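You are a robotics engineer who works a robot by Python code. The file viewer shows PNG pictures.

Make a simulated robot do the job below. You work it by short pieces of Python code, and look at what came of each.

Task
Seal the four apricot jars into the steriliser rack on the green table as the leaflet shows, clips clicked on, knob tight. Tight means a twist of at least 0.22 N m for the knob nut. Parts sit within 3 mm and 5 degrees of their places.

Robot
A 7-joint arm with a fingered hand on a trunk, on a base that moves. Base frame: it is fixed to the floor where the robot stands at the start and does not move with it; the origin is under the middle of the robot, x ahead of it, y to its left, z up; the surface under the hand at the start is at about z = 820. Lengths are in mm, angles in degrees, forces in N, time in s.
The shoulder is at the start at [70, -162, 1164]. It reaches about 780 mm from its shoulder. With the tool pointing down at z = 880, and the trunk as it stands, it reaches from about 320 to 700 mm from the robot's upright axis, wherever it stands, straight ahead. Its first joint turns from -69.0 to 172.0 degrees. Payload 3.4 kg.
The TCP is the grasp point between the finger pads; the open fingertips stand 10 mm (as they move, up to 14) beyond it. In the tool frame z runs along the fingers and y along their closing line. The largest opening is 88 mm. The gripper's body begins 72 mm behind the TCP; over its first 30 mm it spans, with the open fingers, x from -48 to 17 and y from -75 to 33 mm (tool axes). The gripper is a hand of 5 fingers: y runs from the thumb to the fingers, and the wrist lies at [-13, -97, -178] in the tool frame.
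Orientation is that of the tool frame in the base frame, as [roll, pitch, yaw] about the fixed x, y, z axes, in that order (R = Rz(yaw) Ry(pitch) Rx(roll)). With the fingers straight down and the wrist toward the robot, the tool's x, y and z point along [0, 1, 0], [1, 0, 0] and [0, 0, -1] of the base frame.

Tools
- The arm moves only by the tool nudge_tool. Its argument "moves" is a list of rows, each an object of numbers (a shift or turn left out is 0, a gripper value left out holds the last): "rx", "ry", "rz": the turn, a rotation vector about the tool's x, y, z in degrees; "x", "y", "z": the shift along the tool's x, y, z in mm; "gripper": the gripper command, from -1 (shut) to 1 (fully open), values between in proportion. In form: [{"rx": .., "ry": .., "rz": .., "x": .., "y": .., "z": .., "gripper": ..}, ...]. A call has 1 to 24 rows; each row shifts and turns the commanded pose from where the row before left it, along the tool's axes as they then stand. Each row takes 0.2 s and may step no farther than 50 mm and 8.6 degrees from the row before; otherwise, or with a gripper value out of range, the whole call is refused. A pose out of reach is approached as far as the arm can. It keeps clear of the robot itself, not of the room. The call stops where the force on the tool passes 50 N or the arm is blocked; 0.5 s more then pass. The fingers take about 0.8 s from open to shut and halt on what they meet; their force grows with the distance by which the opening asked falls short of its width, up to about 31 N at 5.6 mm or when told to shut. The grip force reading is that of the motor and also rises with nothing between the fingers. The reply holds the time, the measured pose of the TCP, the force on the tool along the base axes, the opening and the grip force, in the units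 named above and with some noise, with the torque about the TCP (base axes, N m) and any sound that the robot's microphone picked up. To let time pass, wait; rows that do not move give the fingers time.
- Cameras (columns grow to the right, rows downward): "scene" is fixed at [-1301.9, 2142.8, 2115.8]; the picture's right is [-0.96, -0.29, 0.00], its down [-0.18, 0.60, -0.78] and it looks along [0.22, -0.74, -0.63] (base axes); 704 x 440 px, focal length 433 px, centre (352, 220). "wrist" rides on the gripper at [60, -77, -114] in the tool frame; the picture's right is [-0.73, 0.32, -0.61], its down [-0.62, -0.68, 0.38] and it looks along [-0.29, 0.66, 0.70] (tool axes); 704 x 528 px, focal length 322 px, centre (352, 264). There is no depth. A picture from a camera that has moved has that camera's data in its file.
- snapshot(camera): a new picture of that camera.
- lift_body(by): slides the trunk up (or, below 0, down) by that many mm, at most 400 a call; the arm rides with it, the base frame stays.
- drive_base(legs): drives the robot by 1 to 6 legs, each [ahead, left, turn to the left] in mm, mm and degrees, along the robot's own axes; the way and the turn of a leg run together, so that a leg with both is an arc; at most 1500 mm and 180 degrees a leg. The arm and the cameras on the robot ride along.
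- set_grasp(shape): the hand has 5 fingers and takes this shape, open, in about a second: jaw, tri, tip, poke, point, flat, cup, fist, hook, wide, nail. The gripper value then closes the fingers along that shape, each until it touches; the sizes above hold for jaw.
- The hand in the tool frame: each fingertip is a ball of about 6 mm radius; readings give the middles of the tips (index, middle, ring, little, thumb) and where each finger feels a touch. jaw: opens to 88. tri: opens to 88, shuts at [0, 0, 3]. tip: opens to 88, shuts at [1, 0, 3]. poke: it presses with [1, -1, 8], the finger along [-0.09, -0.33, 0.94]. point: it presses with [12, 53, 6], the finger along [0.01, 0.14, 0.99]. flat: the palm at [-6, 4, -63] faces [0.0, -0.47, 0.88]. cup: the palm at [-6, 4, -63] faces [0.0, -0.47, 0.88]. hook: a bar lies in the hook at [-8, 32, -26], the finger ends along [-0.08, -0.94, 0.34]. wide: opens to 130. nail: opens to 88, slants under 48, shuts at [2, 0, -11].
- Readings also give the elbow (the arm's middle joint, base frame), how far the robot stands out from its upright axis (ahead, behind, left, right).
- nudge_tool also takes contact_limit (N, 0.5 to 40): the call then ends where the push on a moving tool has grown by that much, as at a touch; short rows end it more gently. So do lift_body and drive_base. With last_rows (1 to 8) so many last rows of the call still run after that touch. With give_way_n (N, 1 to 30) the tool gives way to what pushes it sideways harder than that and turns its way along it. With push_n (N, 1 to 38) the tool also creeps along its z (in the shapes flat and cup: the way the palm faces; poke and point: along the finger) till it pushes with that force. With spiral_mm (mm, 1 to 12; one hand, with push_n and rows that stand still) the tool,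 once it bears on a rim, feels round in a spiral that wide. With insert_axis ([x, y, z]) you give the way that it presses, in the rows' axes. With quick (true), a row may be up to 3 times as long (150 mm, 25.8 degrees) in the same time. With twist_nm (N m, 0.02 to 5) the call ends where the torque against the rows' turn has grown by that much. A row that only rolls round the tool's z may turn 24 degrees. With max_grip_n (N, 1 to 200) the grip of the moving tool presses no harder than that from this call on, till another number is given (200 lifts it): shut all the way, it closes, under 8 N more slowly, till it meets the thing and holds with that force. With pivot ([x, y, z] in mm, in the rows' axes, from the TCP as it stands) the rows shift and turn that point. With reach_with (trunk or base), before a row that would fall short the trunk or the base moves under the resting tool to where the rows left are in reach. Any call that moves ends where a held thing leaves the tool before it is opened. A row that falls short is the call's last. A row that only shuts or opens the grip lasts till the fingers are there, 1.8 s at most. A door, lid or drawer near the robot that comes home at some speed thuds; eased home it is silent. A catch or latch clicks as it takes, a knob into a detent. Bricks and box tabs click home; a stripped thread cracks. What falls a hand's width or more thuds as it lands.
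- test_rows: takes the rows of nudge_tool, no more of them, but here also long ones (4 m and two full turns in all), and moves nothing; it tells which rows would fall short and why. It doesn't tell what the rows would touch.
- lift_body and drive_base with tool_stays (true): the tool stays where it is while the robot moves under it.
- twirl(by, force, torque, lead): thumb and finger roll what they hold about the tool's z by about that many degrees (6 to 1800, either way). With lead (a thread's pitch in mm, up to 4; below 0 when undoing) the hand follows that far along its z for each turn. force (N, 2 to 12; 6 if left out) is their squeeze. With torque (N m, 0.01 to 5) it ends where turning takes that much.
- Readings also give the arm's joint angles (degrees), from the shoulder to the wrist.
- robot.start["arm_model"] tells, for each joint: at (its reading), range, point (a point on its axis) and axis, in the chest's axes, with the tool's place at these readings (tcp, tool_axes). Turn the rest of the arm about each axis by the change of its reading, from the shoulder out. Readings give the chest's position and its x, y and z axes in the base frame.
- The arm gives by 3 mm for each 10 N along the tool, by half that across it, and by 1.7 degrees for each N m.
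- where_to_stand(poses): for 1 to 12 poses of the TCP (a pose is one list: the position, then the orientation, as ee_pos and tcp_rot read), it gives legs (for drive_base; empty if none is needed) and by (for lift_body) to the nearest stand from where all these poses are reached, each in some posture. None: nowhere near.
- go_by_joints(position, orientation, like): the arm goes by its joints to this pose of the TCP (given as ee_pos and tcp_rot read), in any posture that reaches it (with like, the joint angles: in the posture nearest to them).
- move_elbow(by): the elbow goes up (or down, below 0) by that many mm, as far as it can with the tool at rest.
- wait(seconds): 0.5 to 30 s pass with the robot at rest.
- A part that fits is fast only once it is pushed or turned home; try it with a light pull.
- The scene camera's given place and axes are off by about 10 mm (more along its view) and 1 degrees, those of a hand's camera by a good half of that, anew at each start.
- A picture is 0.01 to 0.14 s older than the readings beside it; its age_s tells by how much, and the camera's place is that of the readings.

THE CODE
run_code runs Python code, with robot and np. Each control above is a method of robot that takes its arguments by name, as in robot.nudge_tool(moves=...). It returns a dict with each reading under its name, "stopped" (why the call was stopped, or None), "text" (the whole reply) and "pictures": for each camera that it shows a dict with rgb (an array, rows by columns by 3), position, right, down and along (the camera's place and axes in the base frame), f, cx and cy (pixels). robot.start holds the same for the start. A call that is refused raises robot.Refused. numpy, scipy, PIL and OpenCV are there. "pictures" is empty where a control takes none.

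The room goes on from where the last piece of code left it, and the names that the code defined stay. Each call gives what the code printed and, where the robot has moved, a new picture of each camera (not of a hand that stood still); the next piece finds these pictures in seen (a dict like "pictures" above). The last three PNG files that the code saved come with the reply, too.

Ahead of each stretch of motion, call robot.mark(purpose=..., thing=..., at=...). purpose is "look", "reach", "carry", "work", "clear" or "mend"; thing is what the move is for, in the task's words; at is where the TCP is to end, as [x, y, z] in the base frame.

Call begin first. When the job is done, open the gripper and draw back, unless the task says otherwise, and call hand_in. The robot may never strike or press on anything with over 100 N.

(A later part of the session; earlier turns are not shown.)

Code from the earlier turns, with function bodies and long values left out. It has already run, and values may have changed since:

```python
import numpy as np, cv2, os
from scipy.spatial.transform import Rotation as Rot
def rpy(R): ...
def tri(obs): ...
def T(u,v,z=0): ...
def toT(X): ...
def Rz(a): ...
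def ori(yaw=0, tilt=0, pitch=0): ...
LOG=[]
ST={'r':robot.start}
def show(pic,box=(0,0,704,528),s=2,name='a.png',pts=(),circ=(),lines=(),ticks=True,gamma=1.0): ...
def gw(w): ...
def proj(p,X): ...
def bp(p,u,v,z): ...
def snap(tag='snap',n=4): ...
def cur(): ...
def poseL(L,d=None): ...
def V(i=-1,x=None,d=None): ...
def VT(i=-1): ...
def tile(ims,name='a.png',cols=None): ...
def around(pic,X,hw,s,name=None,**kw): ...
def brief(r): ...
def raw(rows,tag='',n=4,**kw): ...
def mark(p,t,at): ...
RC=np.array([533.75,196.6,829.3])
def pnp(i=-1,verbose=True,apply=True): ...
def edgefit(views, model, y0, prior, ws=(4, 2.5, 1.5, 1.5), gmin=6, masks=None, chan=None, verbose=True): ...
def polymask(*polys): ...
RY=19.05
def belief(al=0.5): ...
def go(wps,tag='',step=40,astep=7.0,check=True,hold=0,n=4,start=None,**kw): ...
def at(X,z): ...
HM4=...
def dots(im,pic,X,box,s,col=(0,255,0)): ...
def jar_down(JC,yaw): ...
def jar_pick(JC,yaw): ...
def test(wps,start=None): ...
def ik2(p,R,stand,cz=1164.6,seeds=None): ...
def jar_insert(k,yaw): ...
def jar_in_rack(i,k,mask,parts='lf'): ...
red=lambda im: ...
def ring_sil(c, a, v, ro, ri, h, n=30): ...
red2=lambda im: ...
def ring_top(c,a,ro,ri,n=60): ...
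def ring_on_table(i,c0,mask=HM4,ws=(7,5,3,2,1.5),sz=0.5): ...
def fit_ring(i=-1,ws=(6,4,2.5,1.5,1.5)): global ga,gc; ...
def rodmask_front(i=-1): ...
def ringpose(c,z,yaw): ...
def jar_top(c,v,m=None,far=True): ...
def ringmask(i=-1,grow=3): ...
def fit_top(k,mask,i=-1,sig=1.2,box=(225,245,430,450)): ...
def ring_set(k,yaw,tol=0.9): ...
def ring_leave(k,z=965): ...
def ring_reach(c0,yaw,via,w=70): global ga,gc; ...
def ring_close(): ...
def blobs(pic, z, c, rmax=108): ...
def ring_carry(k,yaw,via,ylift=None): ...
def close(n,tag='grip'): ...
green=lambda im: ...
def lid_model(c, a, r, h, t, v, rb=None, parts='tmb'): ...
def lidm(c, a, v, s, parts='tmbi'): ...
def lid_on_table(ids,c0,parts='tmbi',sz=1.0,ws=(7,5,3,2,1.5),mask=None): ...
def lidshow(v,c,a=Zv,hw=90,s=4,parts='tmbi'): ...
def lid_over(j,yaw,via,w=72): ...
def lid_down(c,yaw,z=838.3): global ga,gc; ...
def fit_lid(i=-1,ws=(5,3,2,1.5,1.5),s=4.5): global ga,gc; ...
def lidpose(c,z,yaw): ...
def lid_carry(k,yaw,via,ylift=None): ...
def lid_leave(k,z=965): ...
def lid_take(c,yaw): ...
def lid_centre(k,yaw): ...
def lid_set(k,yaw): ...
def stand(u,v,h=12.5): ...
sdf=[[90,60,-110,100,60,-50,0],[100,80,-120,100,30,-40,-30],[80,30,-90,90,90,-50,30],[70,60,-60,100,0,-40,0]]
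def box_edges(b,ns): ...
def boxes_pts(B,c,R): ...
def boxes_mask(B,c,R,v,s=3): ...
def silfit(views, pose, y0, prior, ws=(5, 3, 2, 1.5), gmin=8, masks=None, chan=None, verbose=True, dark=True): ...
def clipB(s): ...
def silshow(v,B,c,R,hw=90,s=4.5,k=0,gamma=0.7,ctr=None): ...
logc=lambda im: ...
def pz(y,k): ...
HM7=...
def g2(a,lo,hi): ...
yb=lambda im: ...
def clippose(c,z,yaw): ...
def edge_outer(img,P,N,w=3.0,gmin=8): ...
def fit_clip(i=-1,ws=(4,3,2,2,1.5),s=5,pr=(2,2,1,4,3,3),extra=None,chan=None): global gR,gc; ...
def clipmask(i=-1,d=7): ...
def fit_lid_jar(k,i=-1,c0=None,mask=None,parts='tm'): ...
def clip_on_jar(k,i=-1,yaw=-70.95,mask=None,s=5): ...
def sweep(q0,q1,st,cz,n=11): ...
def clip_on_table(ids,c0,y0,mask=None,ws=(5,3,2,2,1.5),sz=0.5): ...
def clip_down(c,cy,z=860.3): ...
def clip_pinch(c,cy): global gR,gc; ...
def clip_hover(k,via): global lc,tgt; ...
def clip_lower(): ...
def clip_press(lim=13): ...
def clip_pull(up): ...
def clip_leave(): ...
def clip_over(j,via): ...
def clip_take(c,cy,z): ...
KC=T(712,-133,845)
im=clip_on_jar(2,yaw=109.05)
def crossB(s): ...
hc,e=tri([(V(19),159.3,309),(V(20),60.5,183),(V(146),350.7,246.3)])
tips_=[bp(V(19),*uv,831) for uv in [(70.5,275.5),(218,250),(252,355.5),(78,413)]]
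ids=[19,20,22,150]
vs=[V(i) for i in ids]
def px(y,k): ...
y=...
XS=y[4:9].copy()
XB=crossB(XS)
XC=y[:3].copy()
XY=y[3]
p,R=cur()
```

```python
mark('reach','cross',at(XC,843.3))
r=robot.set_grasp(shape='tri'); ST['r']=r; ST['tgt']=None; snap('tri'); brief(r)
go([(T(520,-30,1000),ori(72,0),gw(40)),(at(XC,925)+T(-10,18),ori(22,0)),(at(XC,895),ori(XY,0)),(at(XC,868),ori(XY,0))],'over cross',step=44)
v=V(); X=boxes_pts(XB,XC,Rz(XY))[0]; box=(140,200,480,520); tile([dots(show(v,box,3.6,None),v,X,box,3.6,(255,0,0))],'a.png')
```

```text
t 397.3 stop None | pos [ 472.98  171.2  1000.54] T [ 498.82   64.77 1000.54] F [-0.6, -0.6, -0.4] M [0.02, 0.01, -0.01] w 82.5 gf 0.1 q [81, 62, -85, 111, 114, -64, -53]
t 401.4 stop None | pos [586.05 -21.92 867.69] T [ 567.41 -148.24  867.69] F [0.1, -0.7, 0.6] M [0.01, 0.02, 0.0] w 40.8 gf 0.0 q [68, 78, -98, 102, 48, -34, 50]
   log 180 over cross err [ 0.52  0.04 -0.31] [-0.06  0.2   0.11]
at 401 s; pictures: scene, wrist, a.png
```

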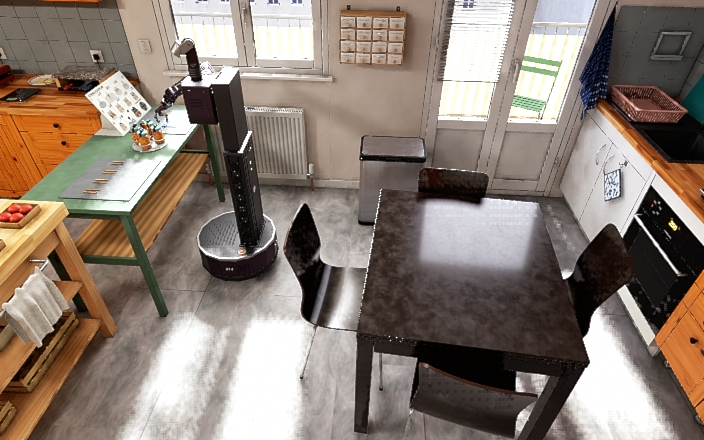

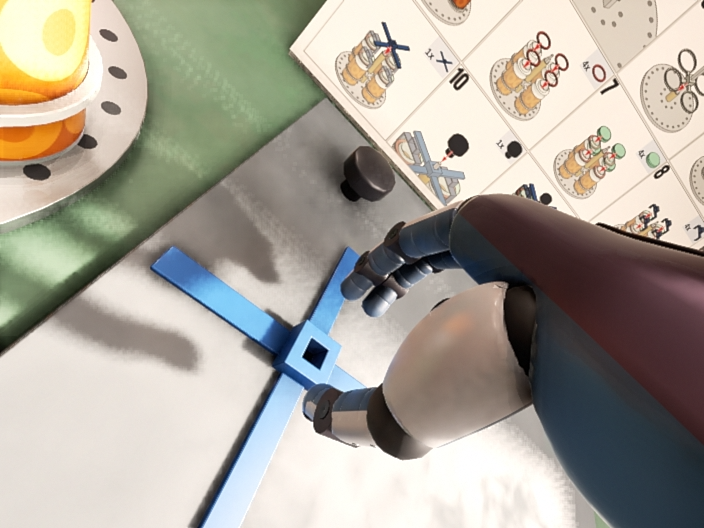

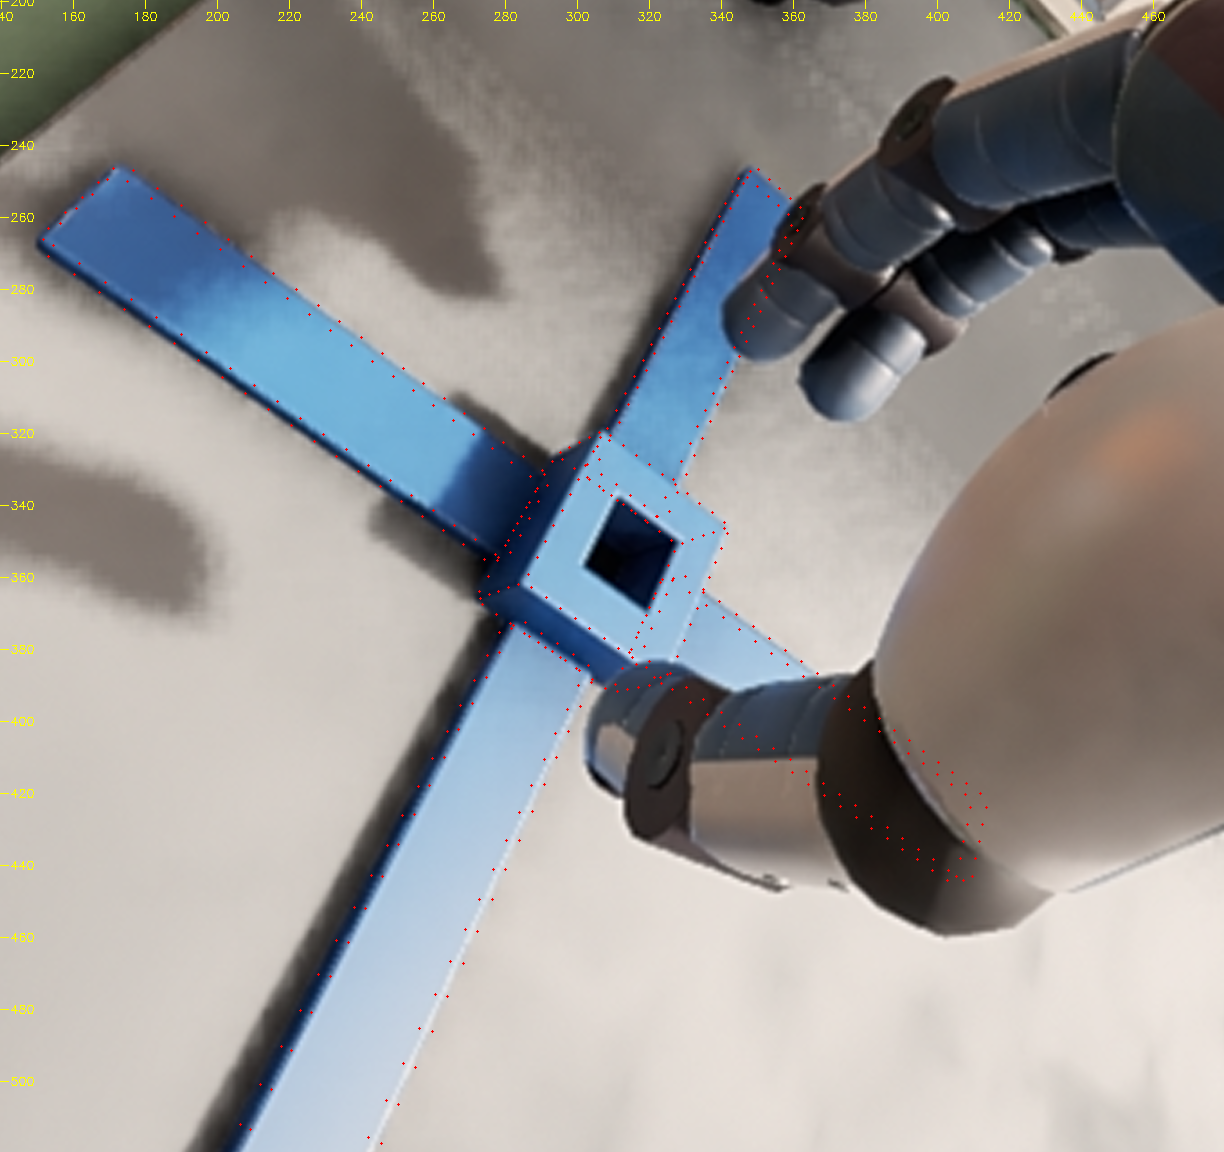

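```python
HMX=polymask([(298,385),(318,377),(375,380),(385,345),(385,322),(358,320),(335,300),(336,280),(356,250),(400,212),(470,185),(704,210),(704,528),(600,528),(430,468),(330,452),(298,425)])
def cross_on_table(c0,y0,i=-1):
    y=silfit([V(i)],lambda y,k:(XB,y[:3],Rz(y[3])),[*c0,y0],[2,2,0.7,3],masks=[HMX],chan=yb,gmin=4,ws=(4,3,2,1.5)); return y[:3],y[3]
c,cy=cross_on_table(XC,XY)
Rg=ori(cy,0); pg=at(c,c[2]+13.2)+0.0*Rg[:,0]+0.3*Rg[:,1]
go([(pg+[0,0,11],Rg),(pg,Rg,None,2.8)],'at cross',step=15,contact_limit=2,hold=1)
c,cy=cross_on_table(c,cy); p,R=cur(); print('cross in tool',R.T@(c-p),cy,rpy(R),ST['r']['fingertips'])
tile([silshow(V(),XB,c,Rz(cy),hw=150,s=3.6,gamma=1)],'a.png')
```

```text
fit [585.85, -22.05, 828.22, 14.09] sd [0.12, 0.06, 0.2, 0.04] n 125 med 0.31
t 403.2 stop None | pos [585.3  -22.64 841.31] T [ 566.52 -148.78  841.31] F [-0.1, -0.2, 0.2] M [-0.02, -0.03, -0.02] w 40.8 gf 0.2 q [64, 75, -98, 99, 43, -30, 53]
    touch : [[8.4, 26.5, 9.5], None, None, None, None]
   log 181 at cross err [-0.85 -0.66 -0.11] [-0.11  0.18  0.22]
fit [584.94, -21.8, 828.31, 14.09] sd [0.09, 0.04, 0.11, 0.04] n 96 med 0.21
cross in tool [ 0.92 -0.1  13.  ] 14.093471187602972 [-179.8     0.06  104.31] [[6.9, 25.7, 3.6], [-8.2, 25.8, 3.5], [-21.3, -6.1, -47.7], [-30.8, -6.8, -53.0], [0.3, -26.8, 1.2]]
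at 403 s; pictures: scene, wrist, a.png
```

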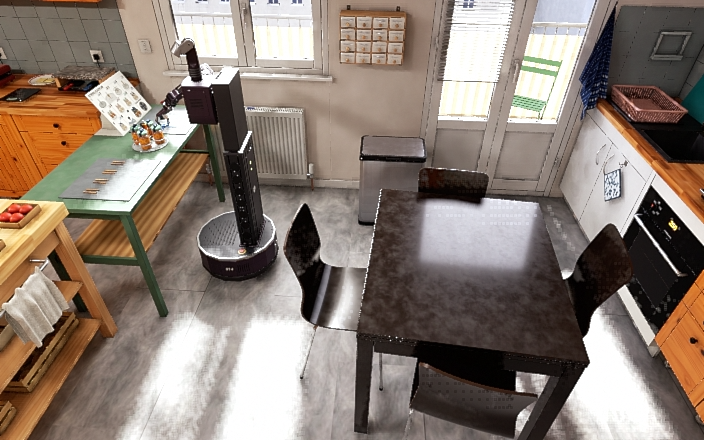

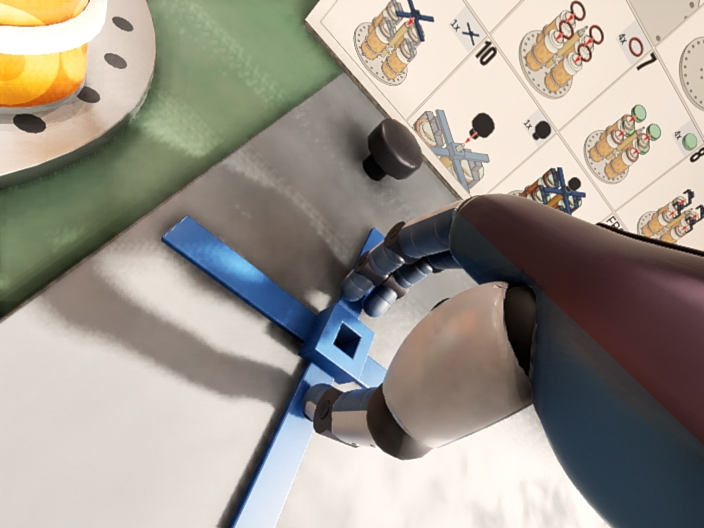

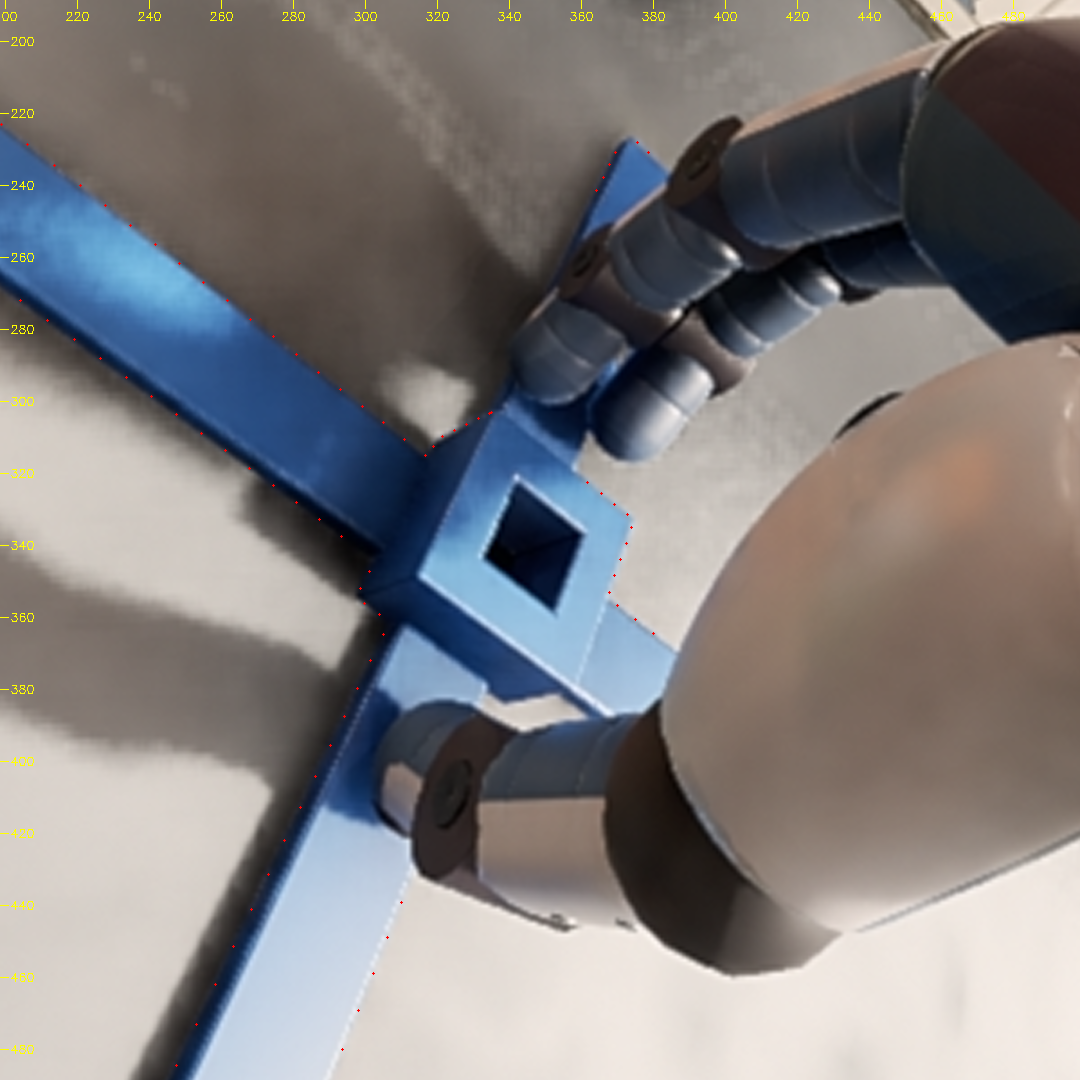

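```python
p,R=cur(); gc=R.T@(c-p); gR=R.T@Rz(cy)
r=raw([{'gripper':-1.0},{'x':0.0},{'x':0.0}],'grip cross',max_grip_n=7.5); ST['tgt']=None; print(r['fingertips'])
HMX2=polymask([(305,372),(315,358),(335,356),(355,366),(381,366),(388,340),(388,333),(362,334),(334,314),(333,292),(352,258),(400,212),(470,185),(704,210),(704,528),(600,528),(430,462),(328,422),(305,395)])
def fit_cross(i=-1,ws=(4,3,2,2,1.5),pr=(2,2,0.5,2,2,3),chan=yb,s=3.6,extra=None):
    global gc,gR
    R0=gR.copy(); v=VT(i); m=HMX2|rodmask_front(i)
    if extra is not None: m=m|extra
    f=lambda y,k:(XB,y[:3],R0@Rot.from_rotvec(y[3:6],degrees=True).as_matrix())
    y=silfit([v],f,[*gc,0,0,0],pr,masks=[m],chan=chan,gmin=7 if chan is None else 4,ws=ws)
    _,gc,gR=f(y,0); p,R=poseL(LOG[i]); W=R@gR
    print('cross tool',gc,'| world',p+R@gc,'yaw %.1f'%np.degrees(np.arctan2(W[1,0],W[0,0])),'up',W[:,2]*57.3)
    return silshow(v,XB,gc,gR,hw=150,s=s,gamma=1)
def sq(c,R,w,n=10,f=0.8):
    X=[];Tg=[]; t=np.linspace(-f,f,n)*w/2
    for ax in (0,1):
        for g in (1,-1):
            X.append(c+g*w/2*R[:,1-ax]+t[:,None]*R[:,ax]); Tg.append(np.tile(R[:,ax],(n,1)))
    return np.vstack(X),np.vstack(Tg)
def fit_hole(i=-1):
    y=edgefit([VT(i)],lambda y,v:sq(gc+gR@np.array([y[0],y[1],XS[1]]),gR,y[2]),[0,0,11.3],[1.5,1.5,1],ws=(3,2,1.5),gmin=8,masks=[HMX2]); return y
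im=fit_cross(); fit_hole(); tile([im],'a.png')
```

```text
t 404.4 stop None | pos [585.37 -22.98 841.9 ] T [ 566.52 -149.14  841.9 ] F [0.8, -0.1, 3.0] M [-0.04, 0.05, 0.03] w 21.3 gf 3.5 q [65, 75, -98, 99, 44, -30, 53]
    mean force : [-0.2, -0.24, 1.93]
    touch : [None, [-8.0, 10.8, 2.5], None, None, [2.6, -19.9, 7.7]]
   log 182 grip cross
[[7.9, 17.4, 2.8], [-7.8, 16.1, 2.9], [-21.3, -6.1, -47.7], [-30.8, -6.8, -53.0], [-0.5, -18.4, 2.8]]
fit [0.85, -0.36, 13.28, -0.57, 0.27, -0.15] sd [0.06, 0.1, 0.16, 0.22, 0.17, 0.1] n 94 med 0.21
cross tool [ 0.85 -0.36 13.28] | world [584.75 -22.27 828.61] yaw 13.9 up [ 0.18  0.62 57.3 ]
fit [-0.28, -0.14, 10.97] sd [0.04, 0.04, 0.06] n 40 med 0.05
at 404 s; pictures: scene, wrist, a.png
```

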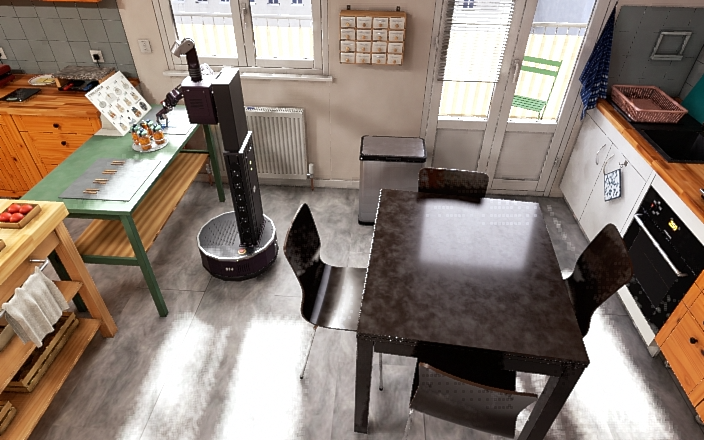

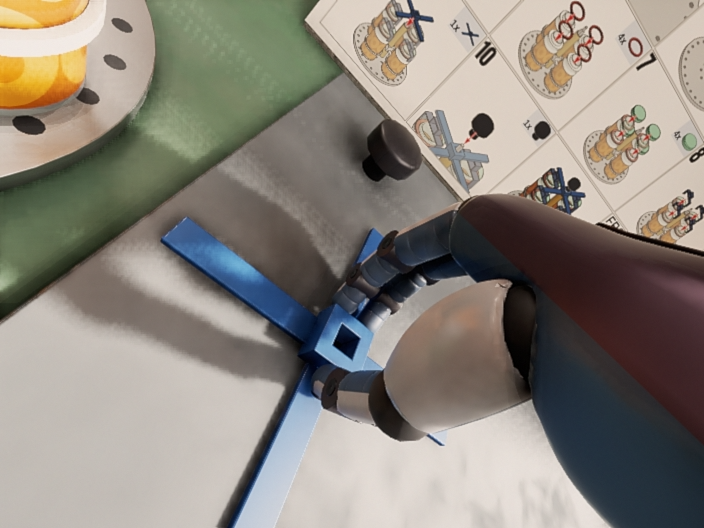

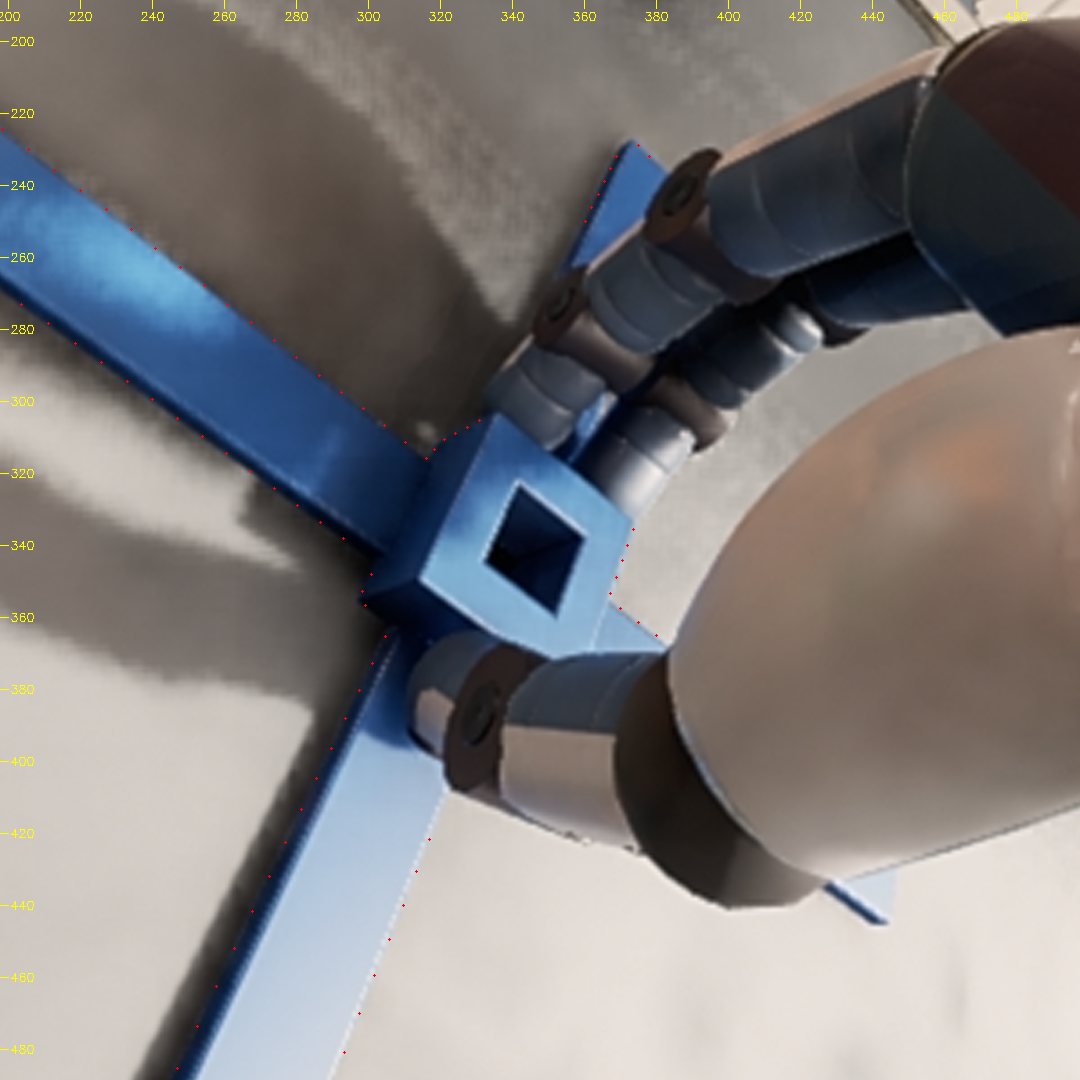

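```python
r=raw([{'x':0.0}]*3,'grip settle'); print(r['fingertips']); im=fit_cross(); fit_hole(); tile([im],'a.png')
```

```text
t 405.3 stop None | pos [585.36 -22.89 841.76] T [ 566.54 -149.04  841.76] F [0.3, 0.2, 1.9] M [0.0, 0.0, 0.01] w 19.9 gf 7.0 q [65, 75, -98, 99, 44, -30, 53]
    mean force : [0.21, -0.08, 2.48]
    touch : [[6.5, 11.5, 4.0], [-7.3, 11.2, 2.3], None, None, [0.9, -14.9, 3.9]]
   log 183 grip settle
[[7.7, 15.2, 3.2], [-7.2, 15.2, 2.6], [-21.0, -6.0, -52.0], [-30.0, -7.5, -56.7], [0.4, -17.5, 2.1]]
fit [0.86, -0.24, 12.96, -0.19, 0.2, -0.07] sd [0.06, 0.1, 0.16, 0.22, 0.22, 0.11] n 94 med 0.21
cross tool [ 0.86 -0.24 12.96] | world [584.86 -22.12 828.79] yaw 13.9 up [ 0.32  0.81 57.29]
fit [-0.36, -0.18, 10.98] sd [0.04, 0.04, 0.06] n 40 med 0.05
at 405 s; pictures: scene, wrist, a.png
```

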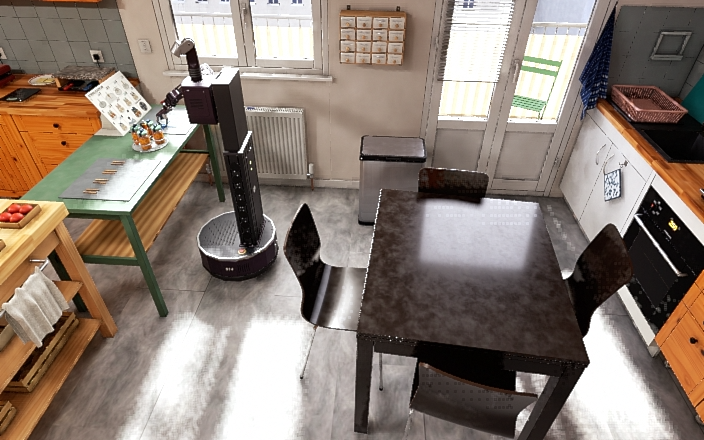

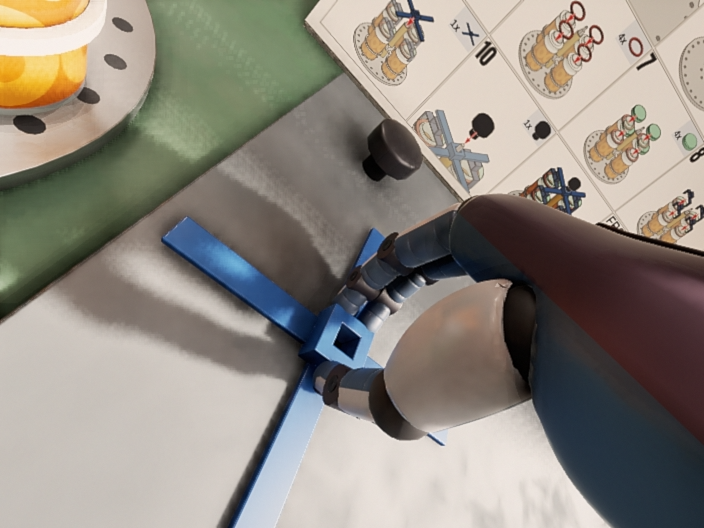

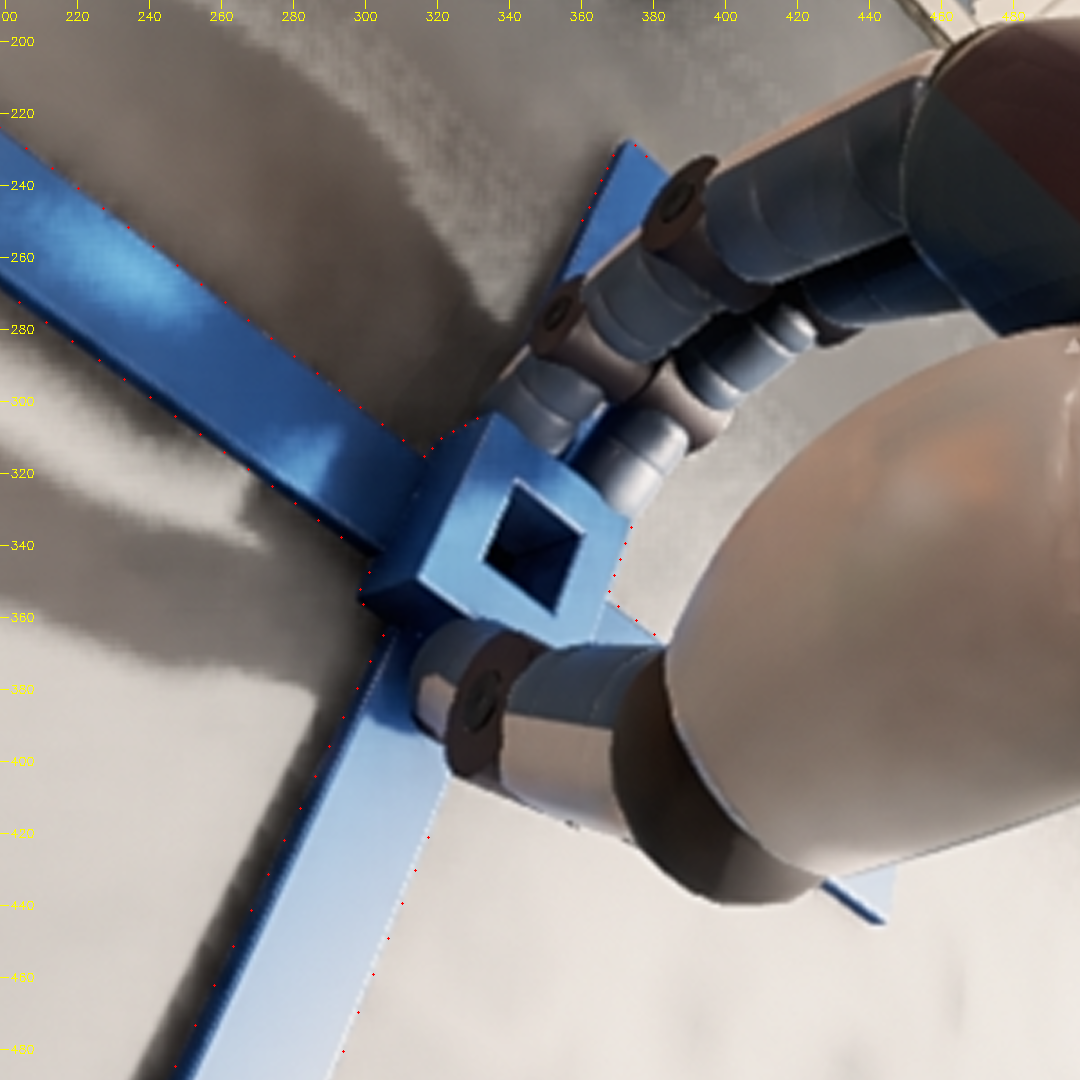

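```python
def xpose(c,z,yaw=RY):
    R=Rz(yaw)@gR.T; return at(c,z)-R@gc,R
mark('carry','cross',xpose(RC,956)[0])
p,R=cur()
go([(p+[0,0,12],R,-1,6),(p+[0,0,70],R),(T(566,-128,985),ori(16,0)),(T(565,-30,1014),ori(18,0)),xpose(RC+T(0,-10),1000),(*xpose(RC,988),None,8)],'cross over rod',step=40,max_grip_n=10)
pnp(); im=fit_cross(); fit_hole(); p,R=cur(); print('offset',p+R@gc-at(RC,981)); tile([im],'a.png')
```

```text
t 408.6 stop None | pos [ 536.11  196.7  1001.1 ] T [ 565.98   76.   1001.1 ] F [0.1, -0.1, -2.0] M [-0.01, 0.0, 0.0] w 19.4 gf 9.7 q [86, 55, -92, 126, 50, -73, 73]
    touch : [[7.4, 11.3, 2.4], [-6.9, 10.8, 3.0], None, None, [0.1, -12.5, 1.2]]
   log 184 cross over rod err [1.85 1.01 0.15] [-0.   -0.2  -0.24]
pnp n 4 d [-0.22 -0.26  0.27 -0.01  0.01 -0.04] med 0.05 max 0.09
fit [0.9, -0.57, 13.01, -0.99, 0.57, 0.09] sd [0.06, 0.09, 0.15, 0.2, 0.19, 0.1] n 96 med 0.24
cross tool [ 0.9  -0.57 13.01] | world [535.1  197.28 988.37] yaw 18.9 up [ 0.03  1.13 57.29]
fit [-0.33, -0.04, 11.0] sd [0.05, 0.04, 0.06] n 40 med 0.07
offset [1.35 0.68 7.37]
at 409 s; pictures: scene, wrist, a.png
```

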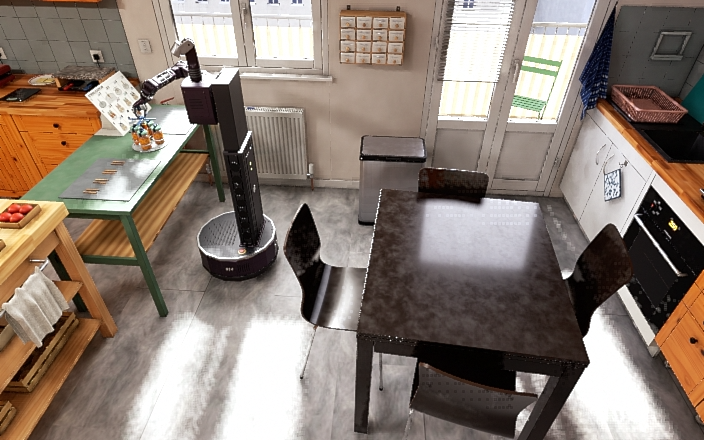

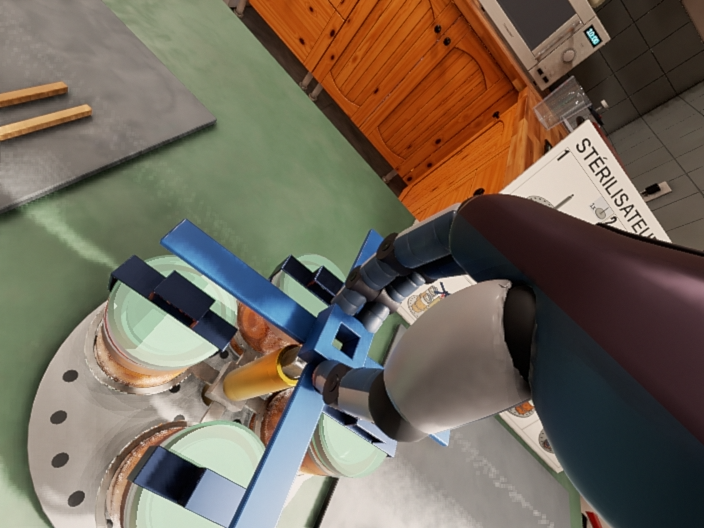

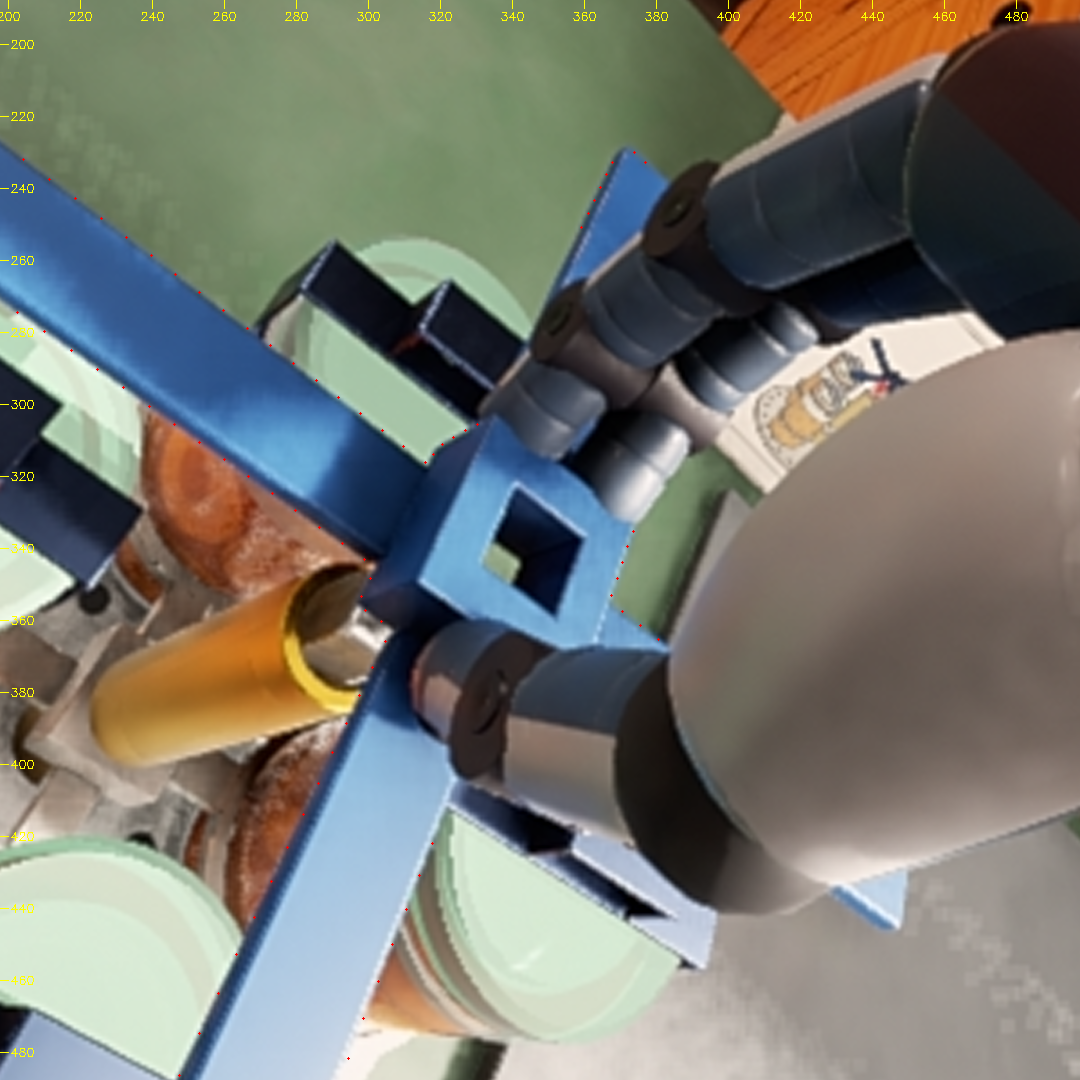

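```python
RCx=RC+np.array([0.2,0.1,0])
go([xpose(RCx,984),(*xpose(RCx,971),None,2.6)],'on stud',step=2.2,contact_limit=3,hold=1,start=belief(0.3))
pnp(); im=fit_cross(); fit_hole(); p,R=cur(); print('offset',p+R@gc-at(RC,967.5)); tile([im],'a.png')
```

```text
t 410.4 stop None | pos [535.45 195.46 983.53] T [565.07  74.94 983.53] F [0.2, -0.3, -1.2] M [-0.02, -0.04, -0.01] w 19.4 gf 10.1 q [84, 56, -93, 126, 46, -71, 74]
    touch : [[7.6, 10.2, 2.6], [-7.3, 10.8, 3.1], None, None, [-0.2, -13.0, 2.3]]
   log 185 on stud err [ 0.72 -0.15 -0.46] [-0.23 -0.13 -0.15]
pnp n 5 d [-0.55 -0.15  0.41 -0.    0.02 -0.04] med 0.03 max 0.08
fit [0.85, -0.64, 13.06, 0.15, 0.09, 0.01] sd [0.06, 0.09, 0.15, 0.2, 0.2, 0.1] n 94 med 0.21
cross tool [ 0.85 -0.64 13.06] | world [534.09 196.28 970.89] yaw 18.9 up [ 0.03  0.12 57.3 ]
fit [-0.25, 0.02, 11.04] sd [0.05, 0.05, 0.07] n 39 med 0.09
offset [ 0.34 -0.32  3.39]
at 410 s; pictures: scene, wrist, a.png
```

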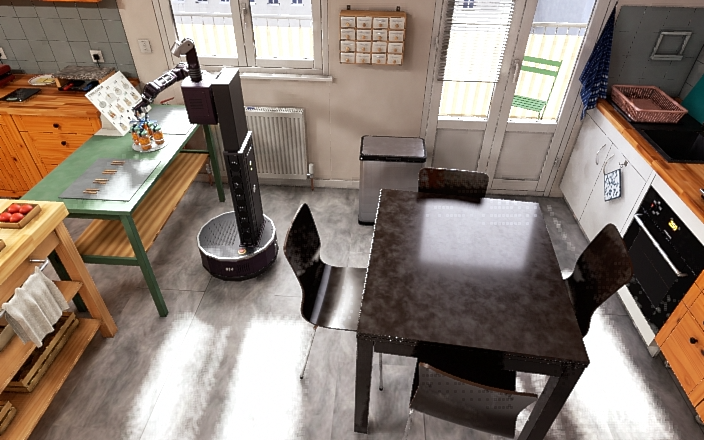

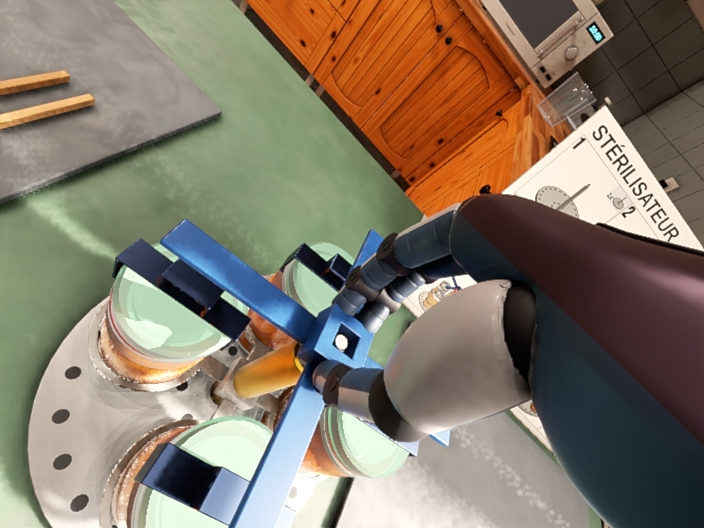

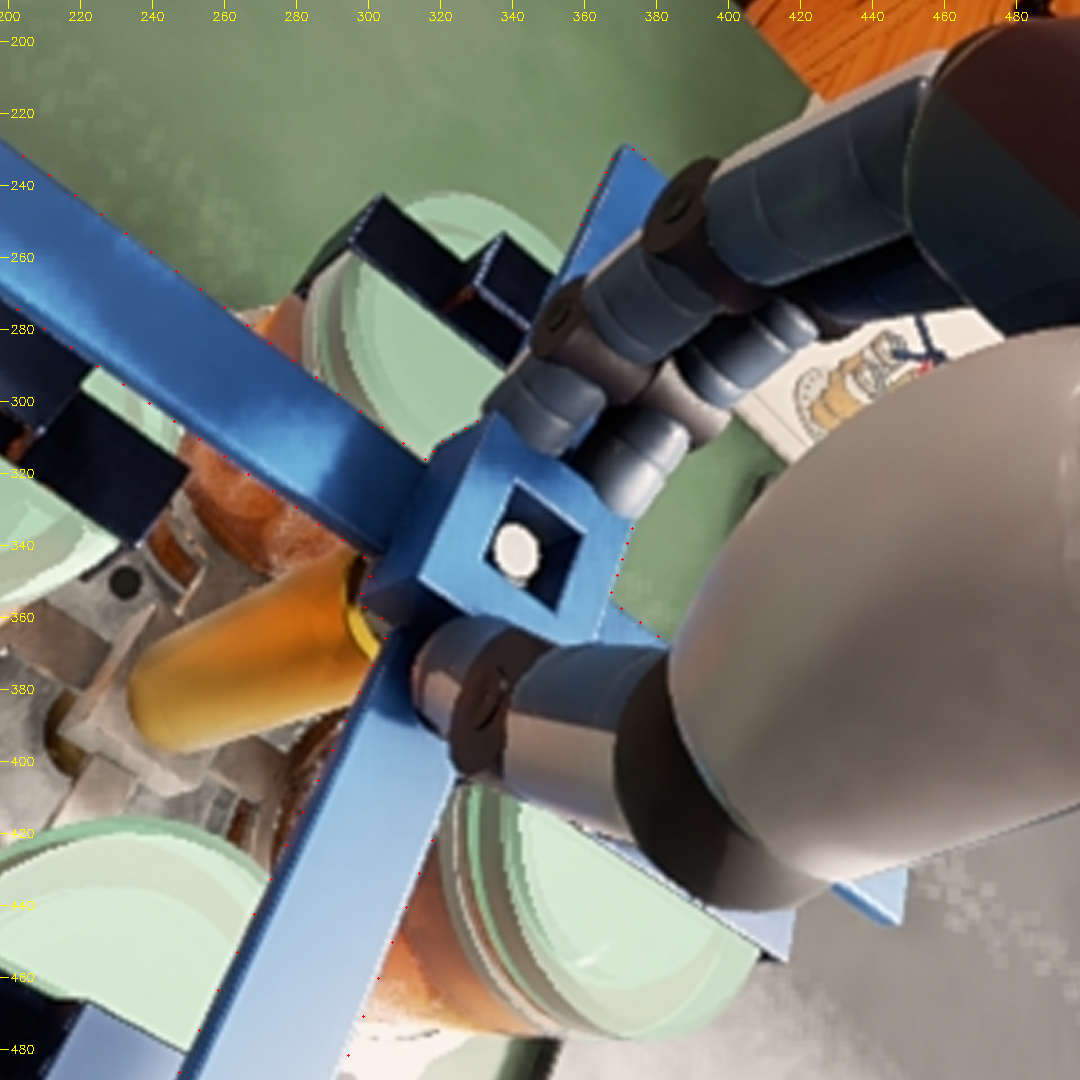

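```python
p,R=cur()
go([(p+[0,0.15,-17],R,None,1.9)],'seat cross',contact_limit=4,hold=2,start=(p,R))
pnp(); im=fit_cross(); fit_hole(); p,R=cur(); print('offset',p+R@gc-at(RC,956)); tile([im],'a.png')
```

```text
t 412.9 stop stopped in row 10: the force on the tool changed by as much as was asked; the commanded pose now lies on the row's line, as far along as the tool got | pos [535.98 196.15 969.06] T [565.73  75.5  969.06] F [-1.4, -0.9, -1.0] M [-0.04, -0.04, 0.03] w 18.8 gf 9.7 q [81, 56, -93, 125, 44, -70, 75]
    touch : [[8.4, 10.5, 2.9], [-6.4, 11.6, 3.5], None, None, [1.3, -13.2, 2.1]]
    stopped in row 10 : the force on the tool changed by as much as was asked; the commanded pose now lies on the row's line, as far along as the tool got
   log 186 seat cross err [1.08 0.69 2.12] [-0.01 -0.06  0.04]
pnp n 5 d [-0.73  0.1   0.24  0.01  0.05 -0.01] med 0.08 max 0.14
fit [0.96, -1.06, 13.17, -0.53, 0.2, -0.07] sd [0.06, 0.1, 0.16, 0.2, 0.17, 0.1] n 92 med 0.23
cross tool [ 0.96 -1.06 13.17] | world [534.01 197.2  956.14] yaw 18.8 up [ 0.05  0.69 57.3 ]
fit [-0.42, -0.49, 10.7] sd [0.07, 0.06, 0.1] n 38 med 0.27
offset [0.26 0.6  0.14]
at 413 s; pictures: scene, wrist, a.png
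```

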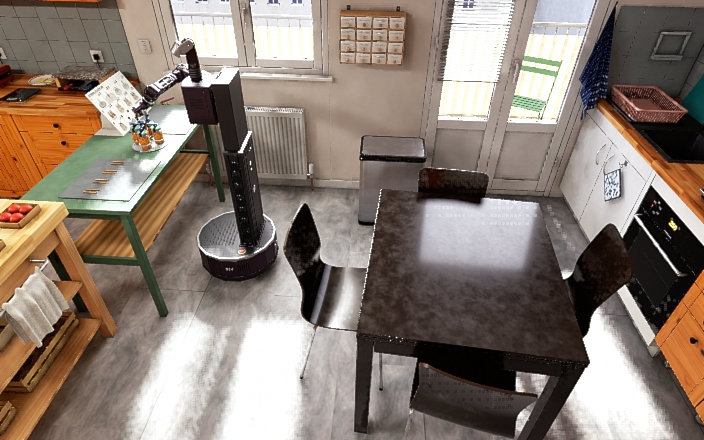

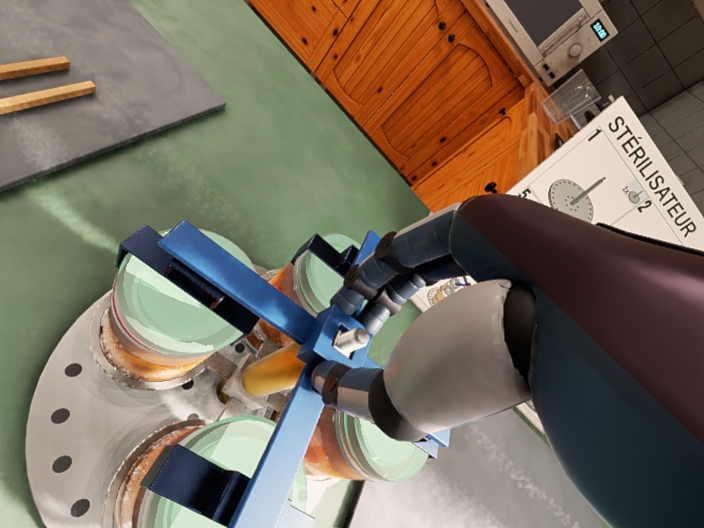

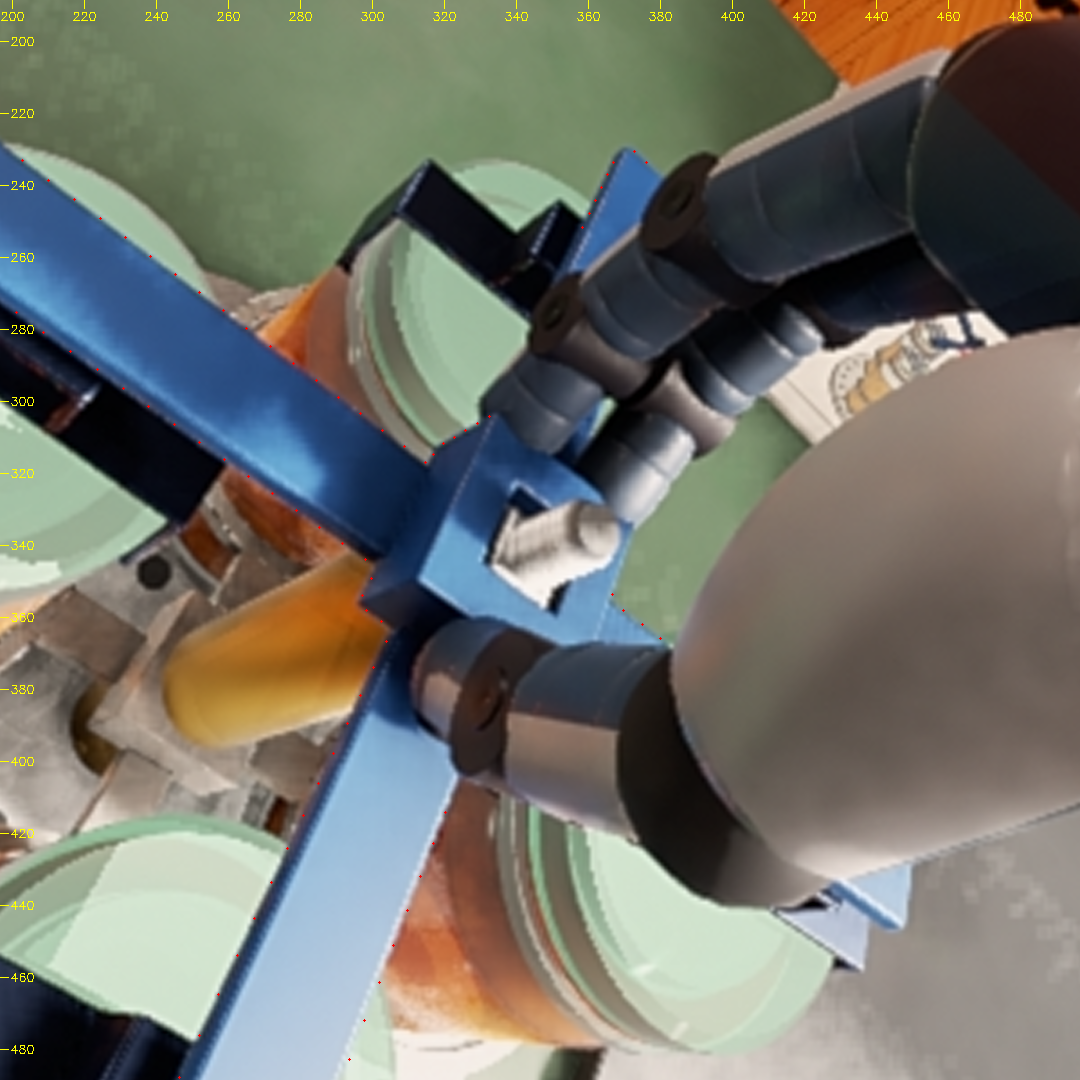

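```python
kc,e=tri([(V(181),396,147),(V(180),370,172),(V(20),161,78),(V(146),244,149),(V(19),221,193)]); print(kc,toT(kc),e)
tile([around(V(i),kc-[0,0,8],45,7,gamma=0.6) for i in (181,180,22,20,146,150)],'a.png',3)
```

```text
[703.27  33.79 853.4 ] [ 693.92 -119.23  853.4 ] [array([ 2. , -1.2]), array([ 1., -1.]), array([-0.6, -0.1]), array([-1.2,  0. ]), array([-0.2,  2.2])]
at 413 s; pictures: a.png
```

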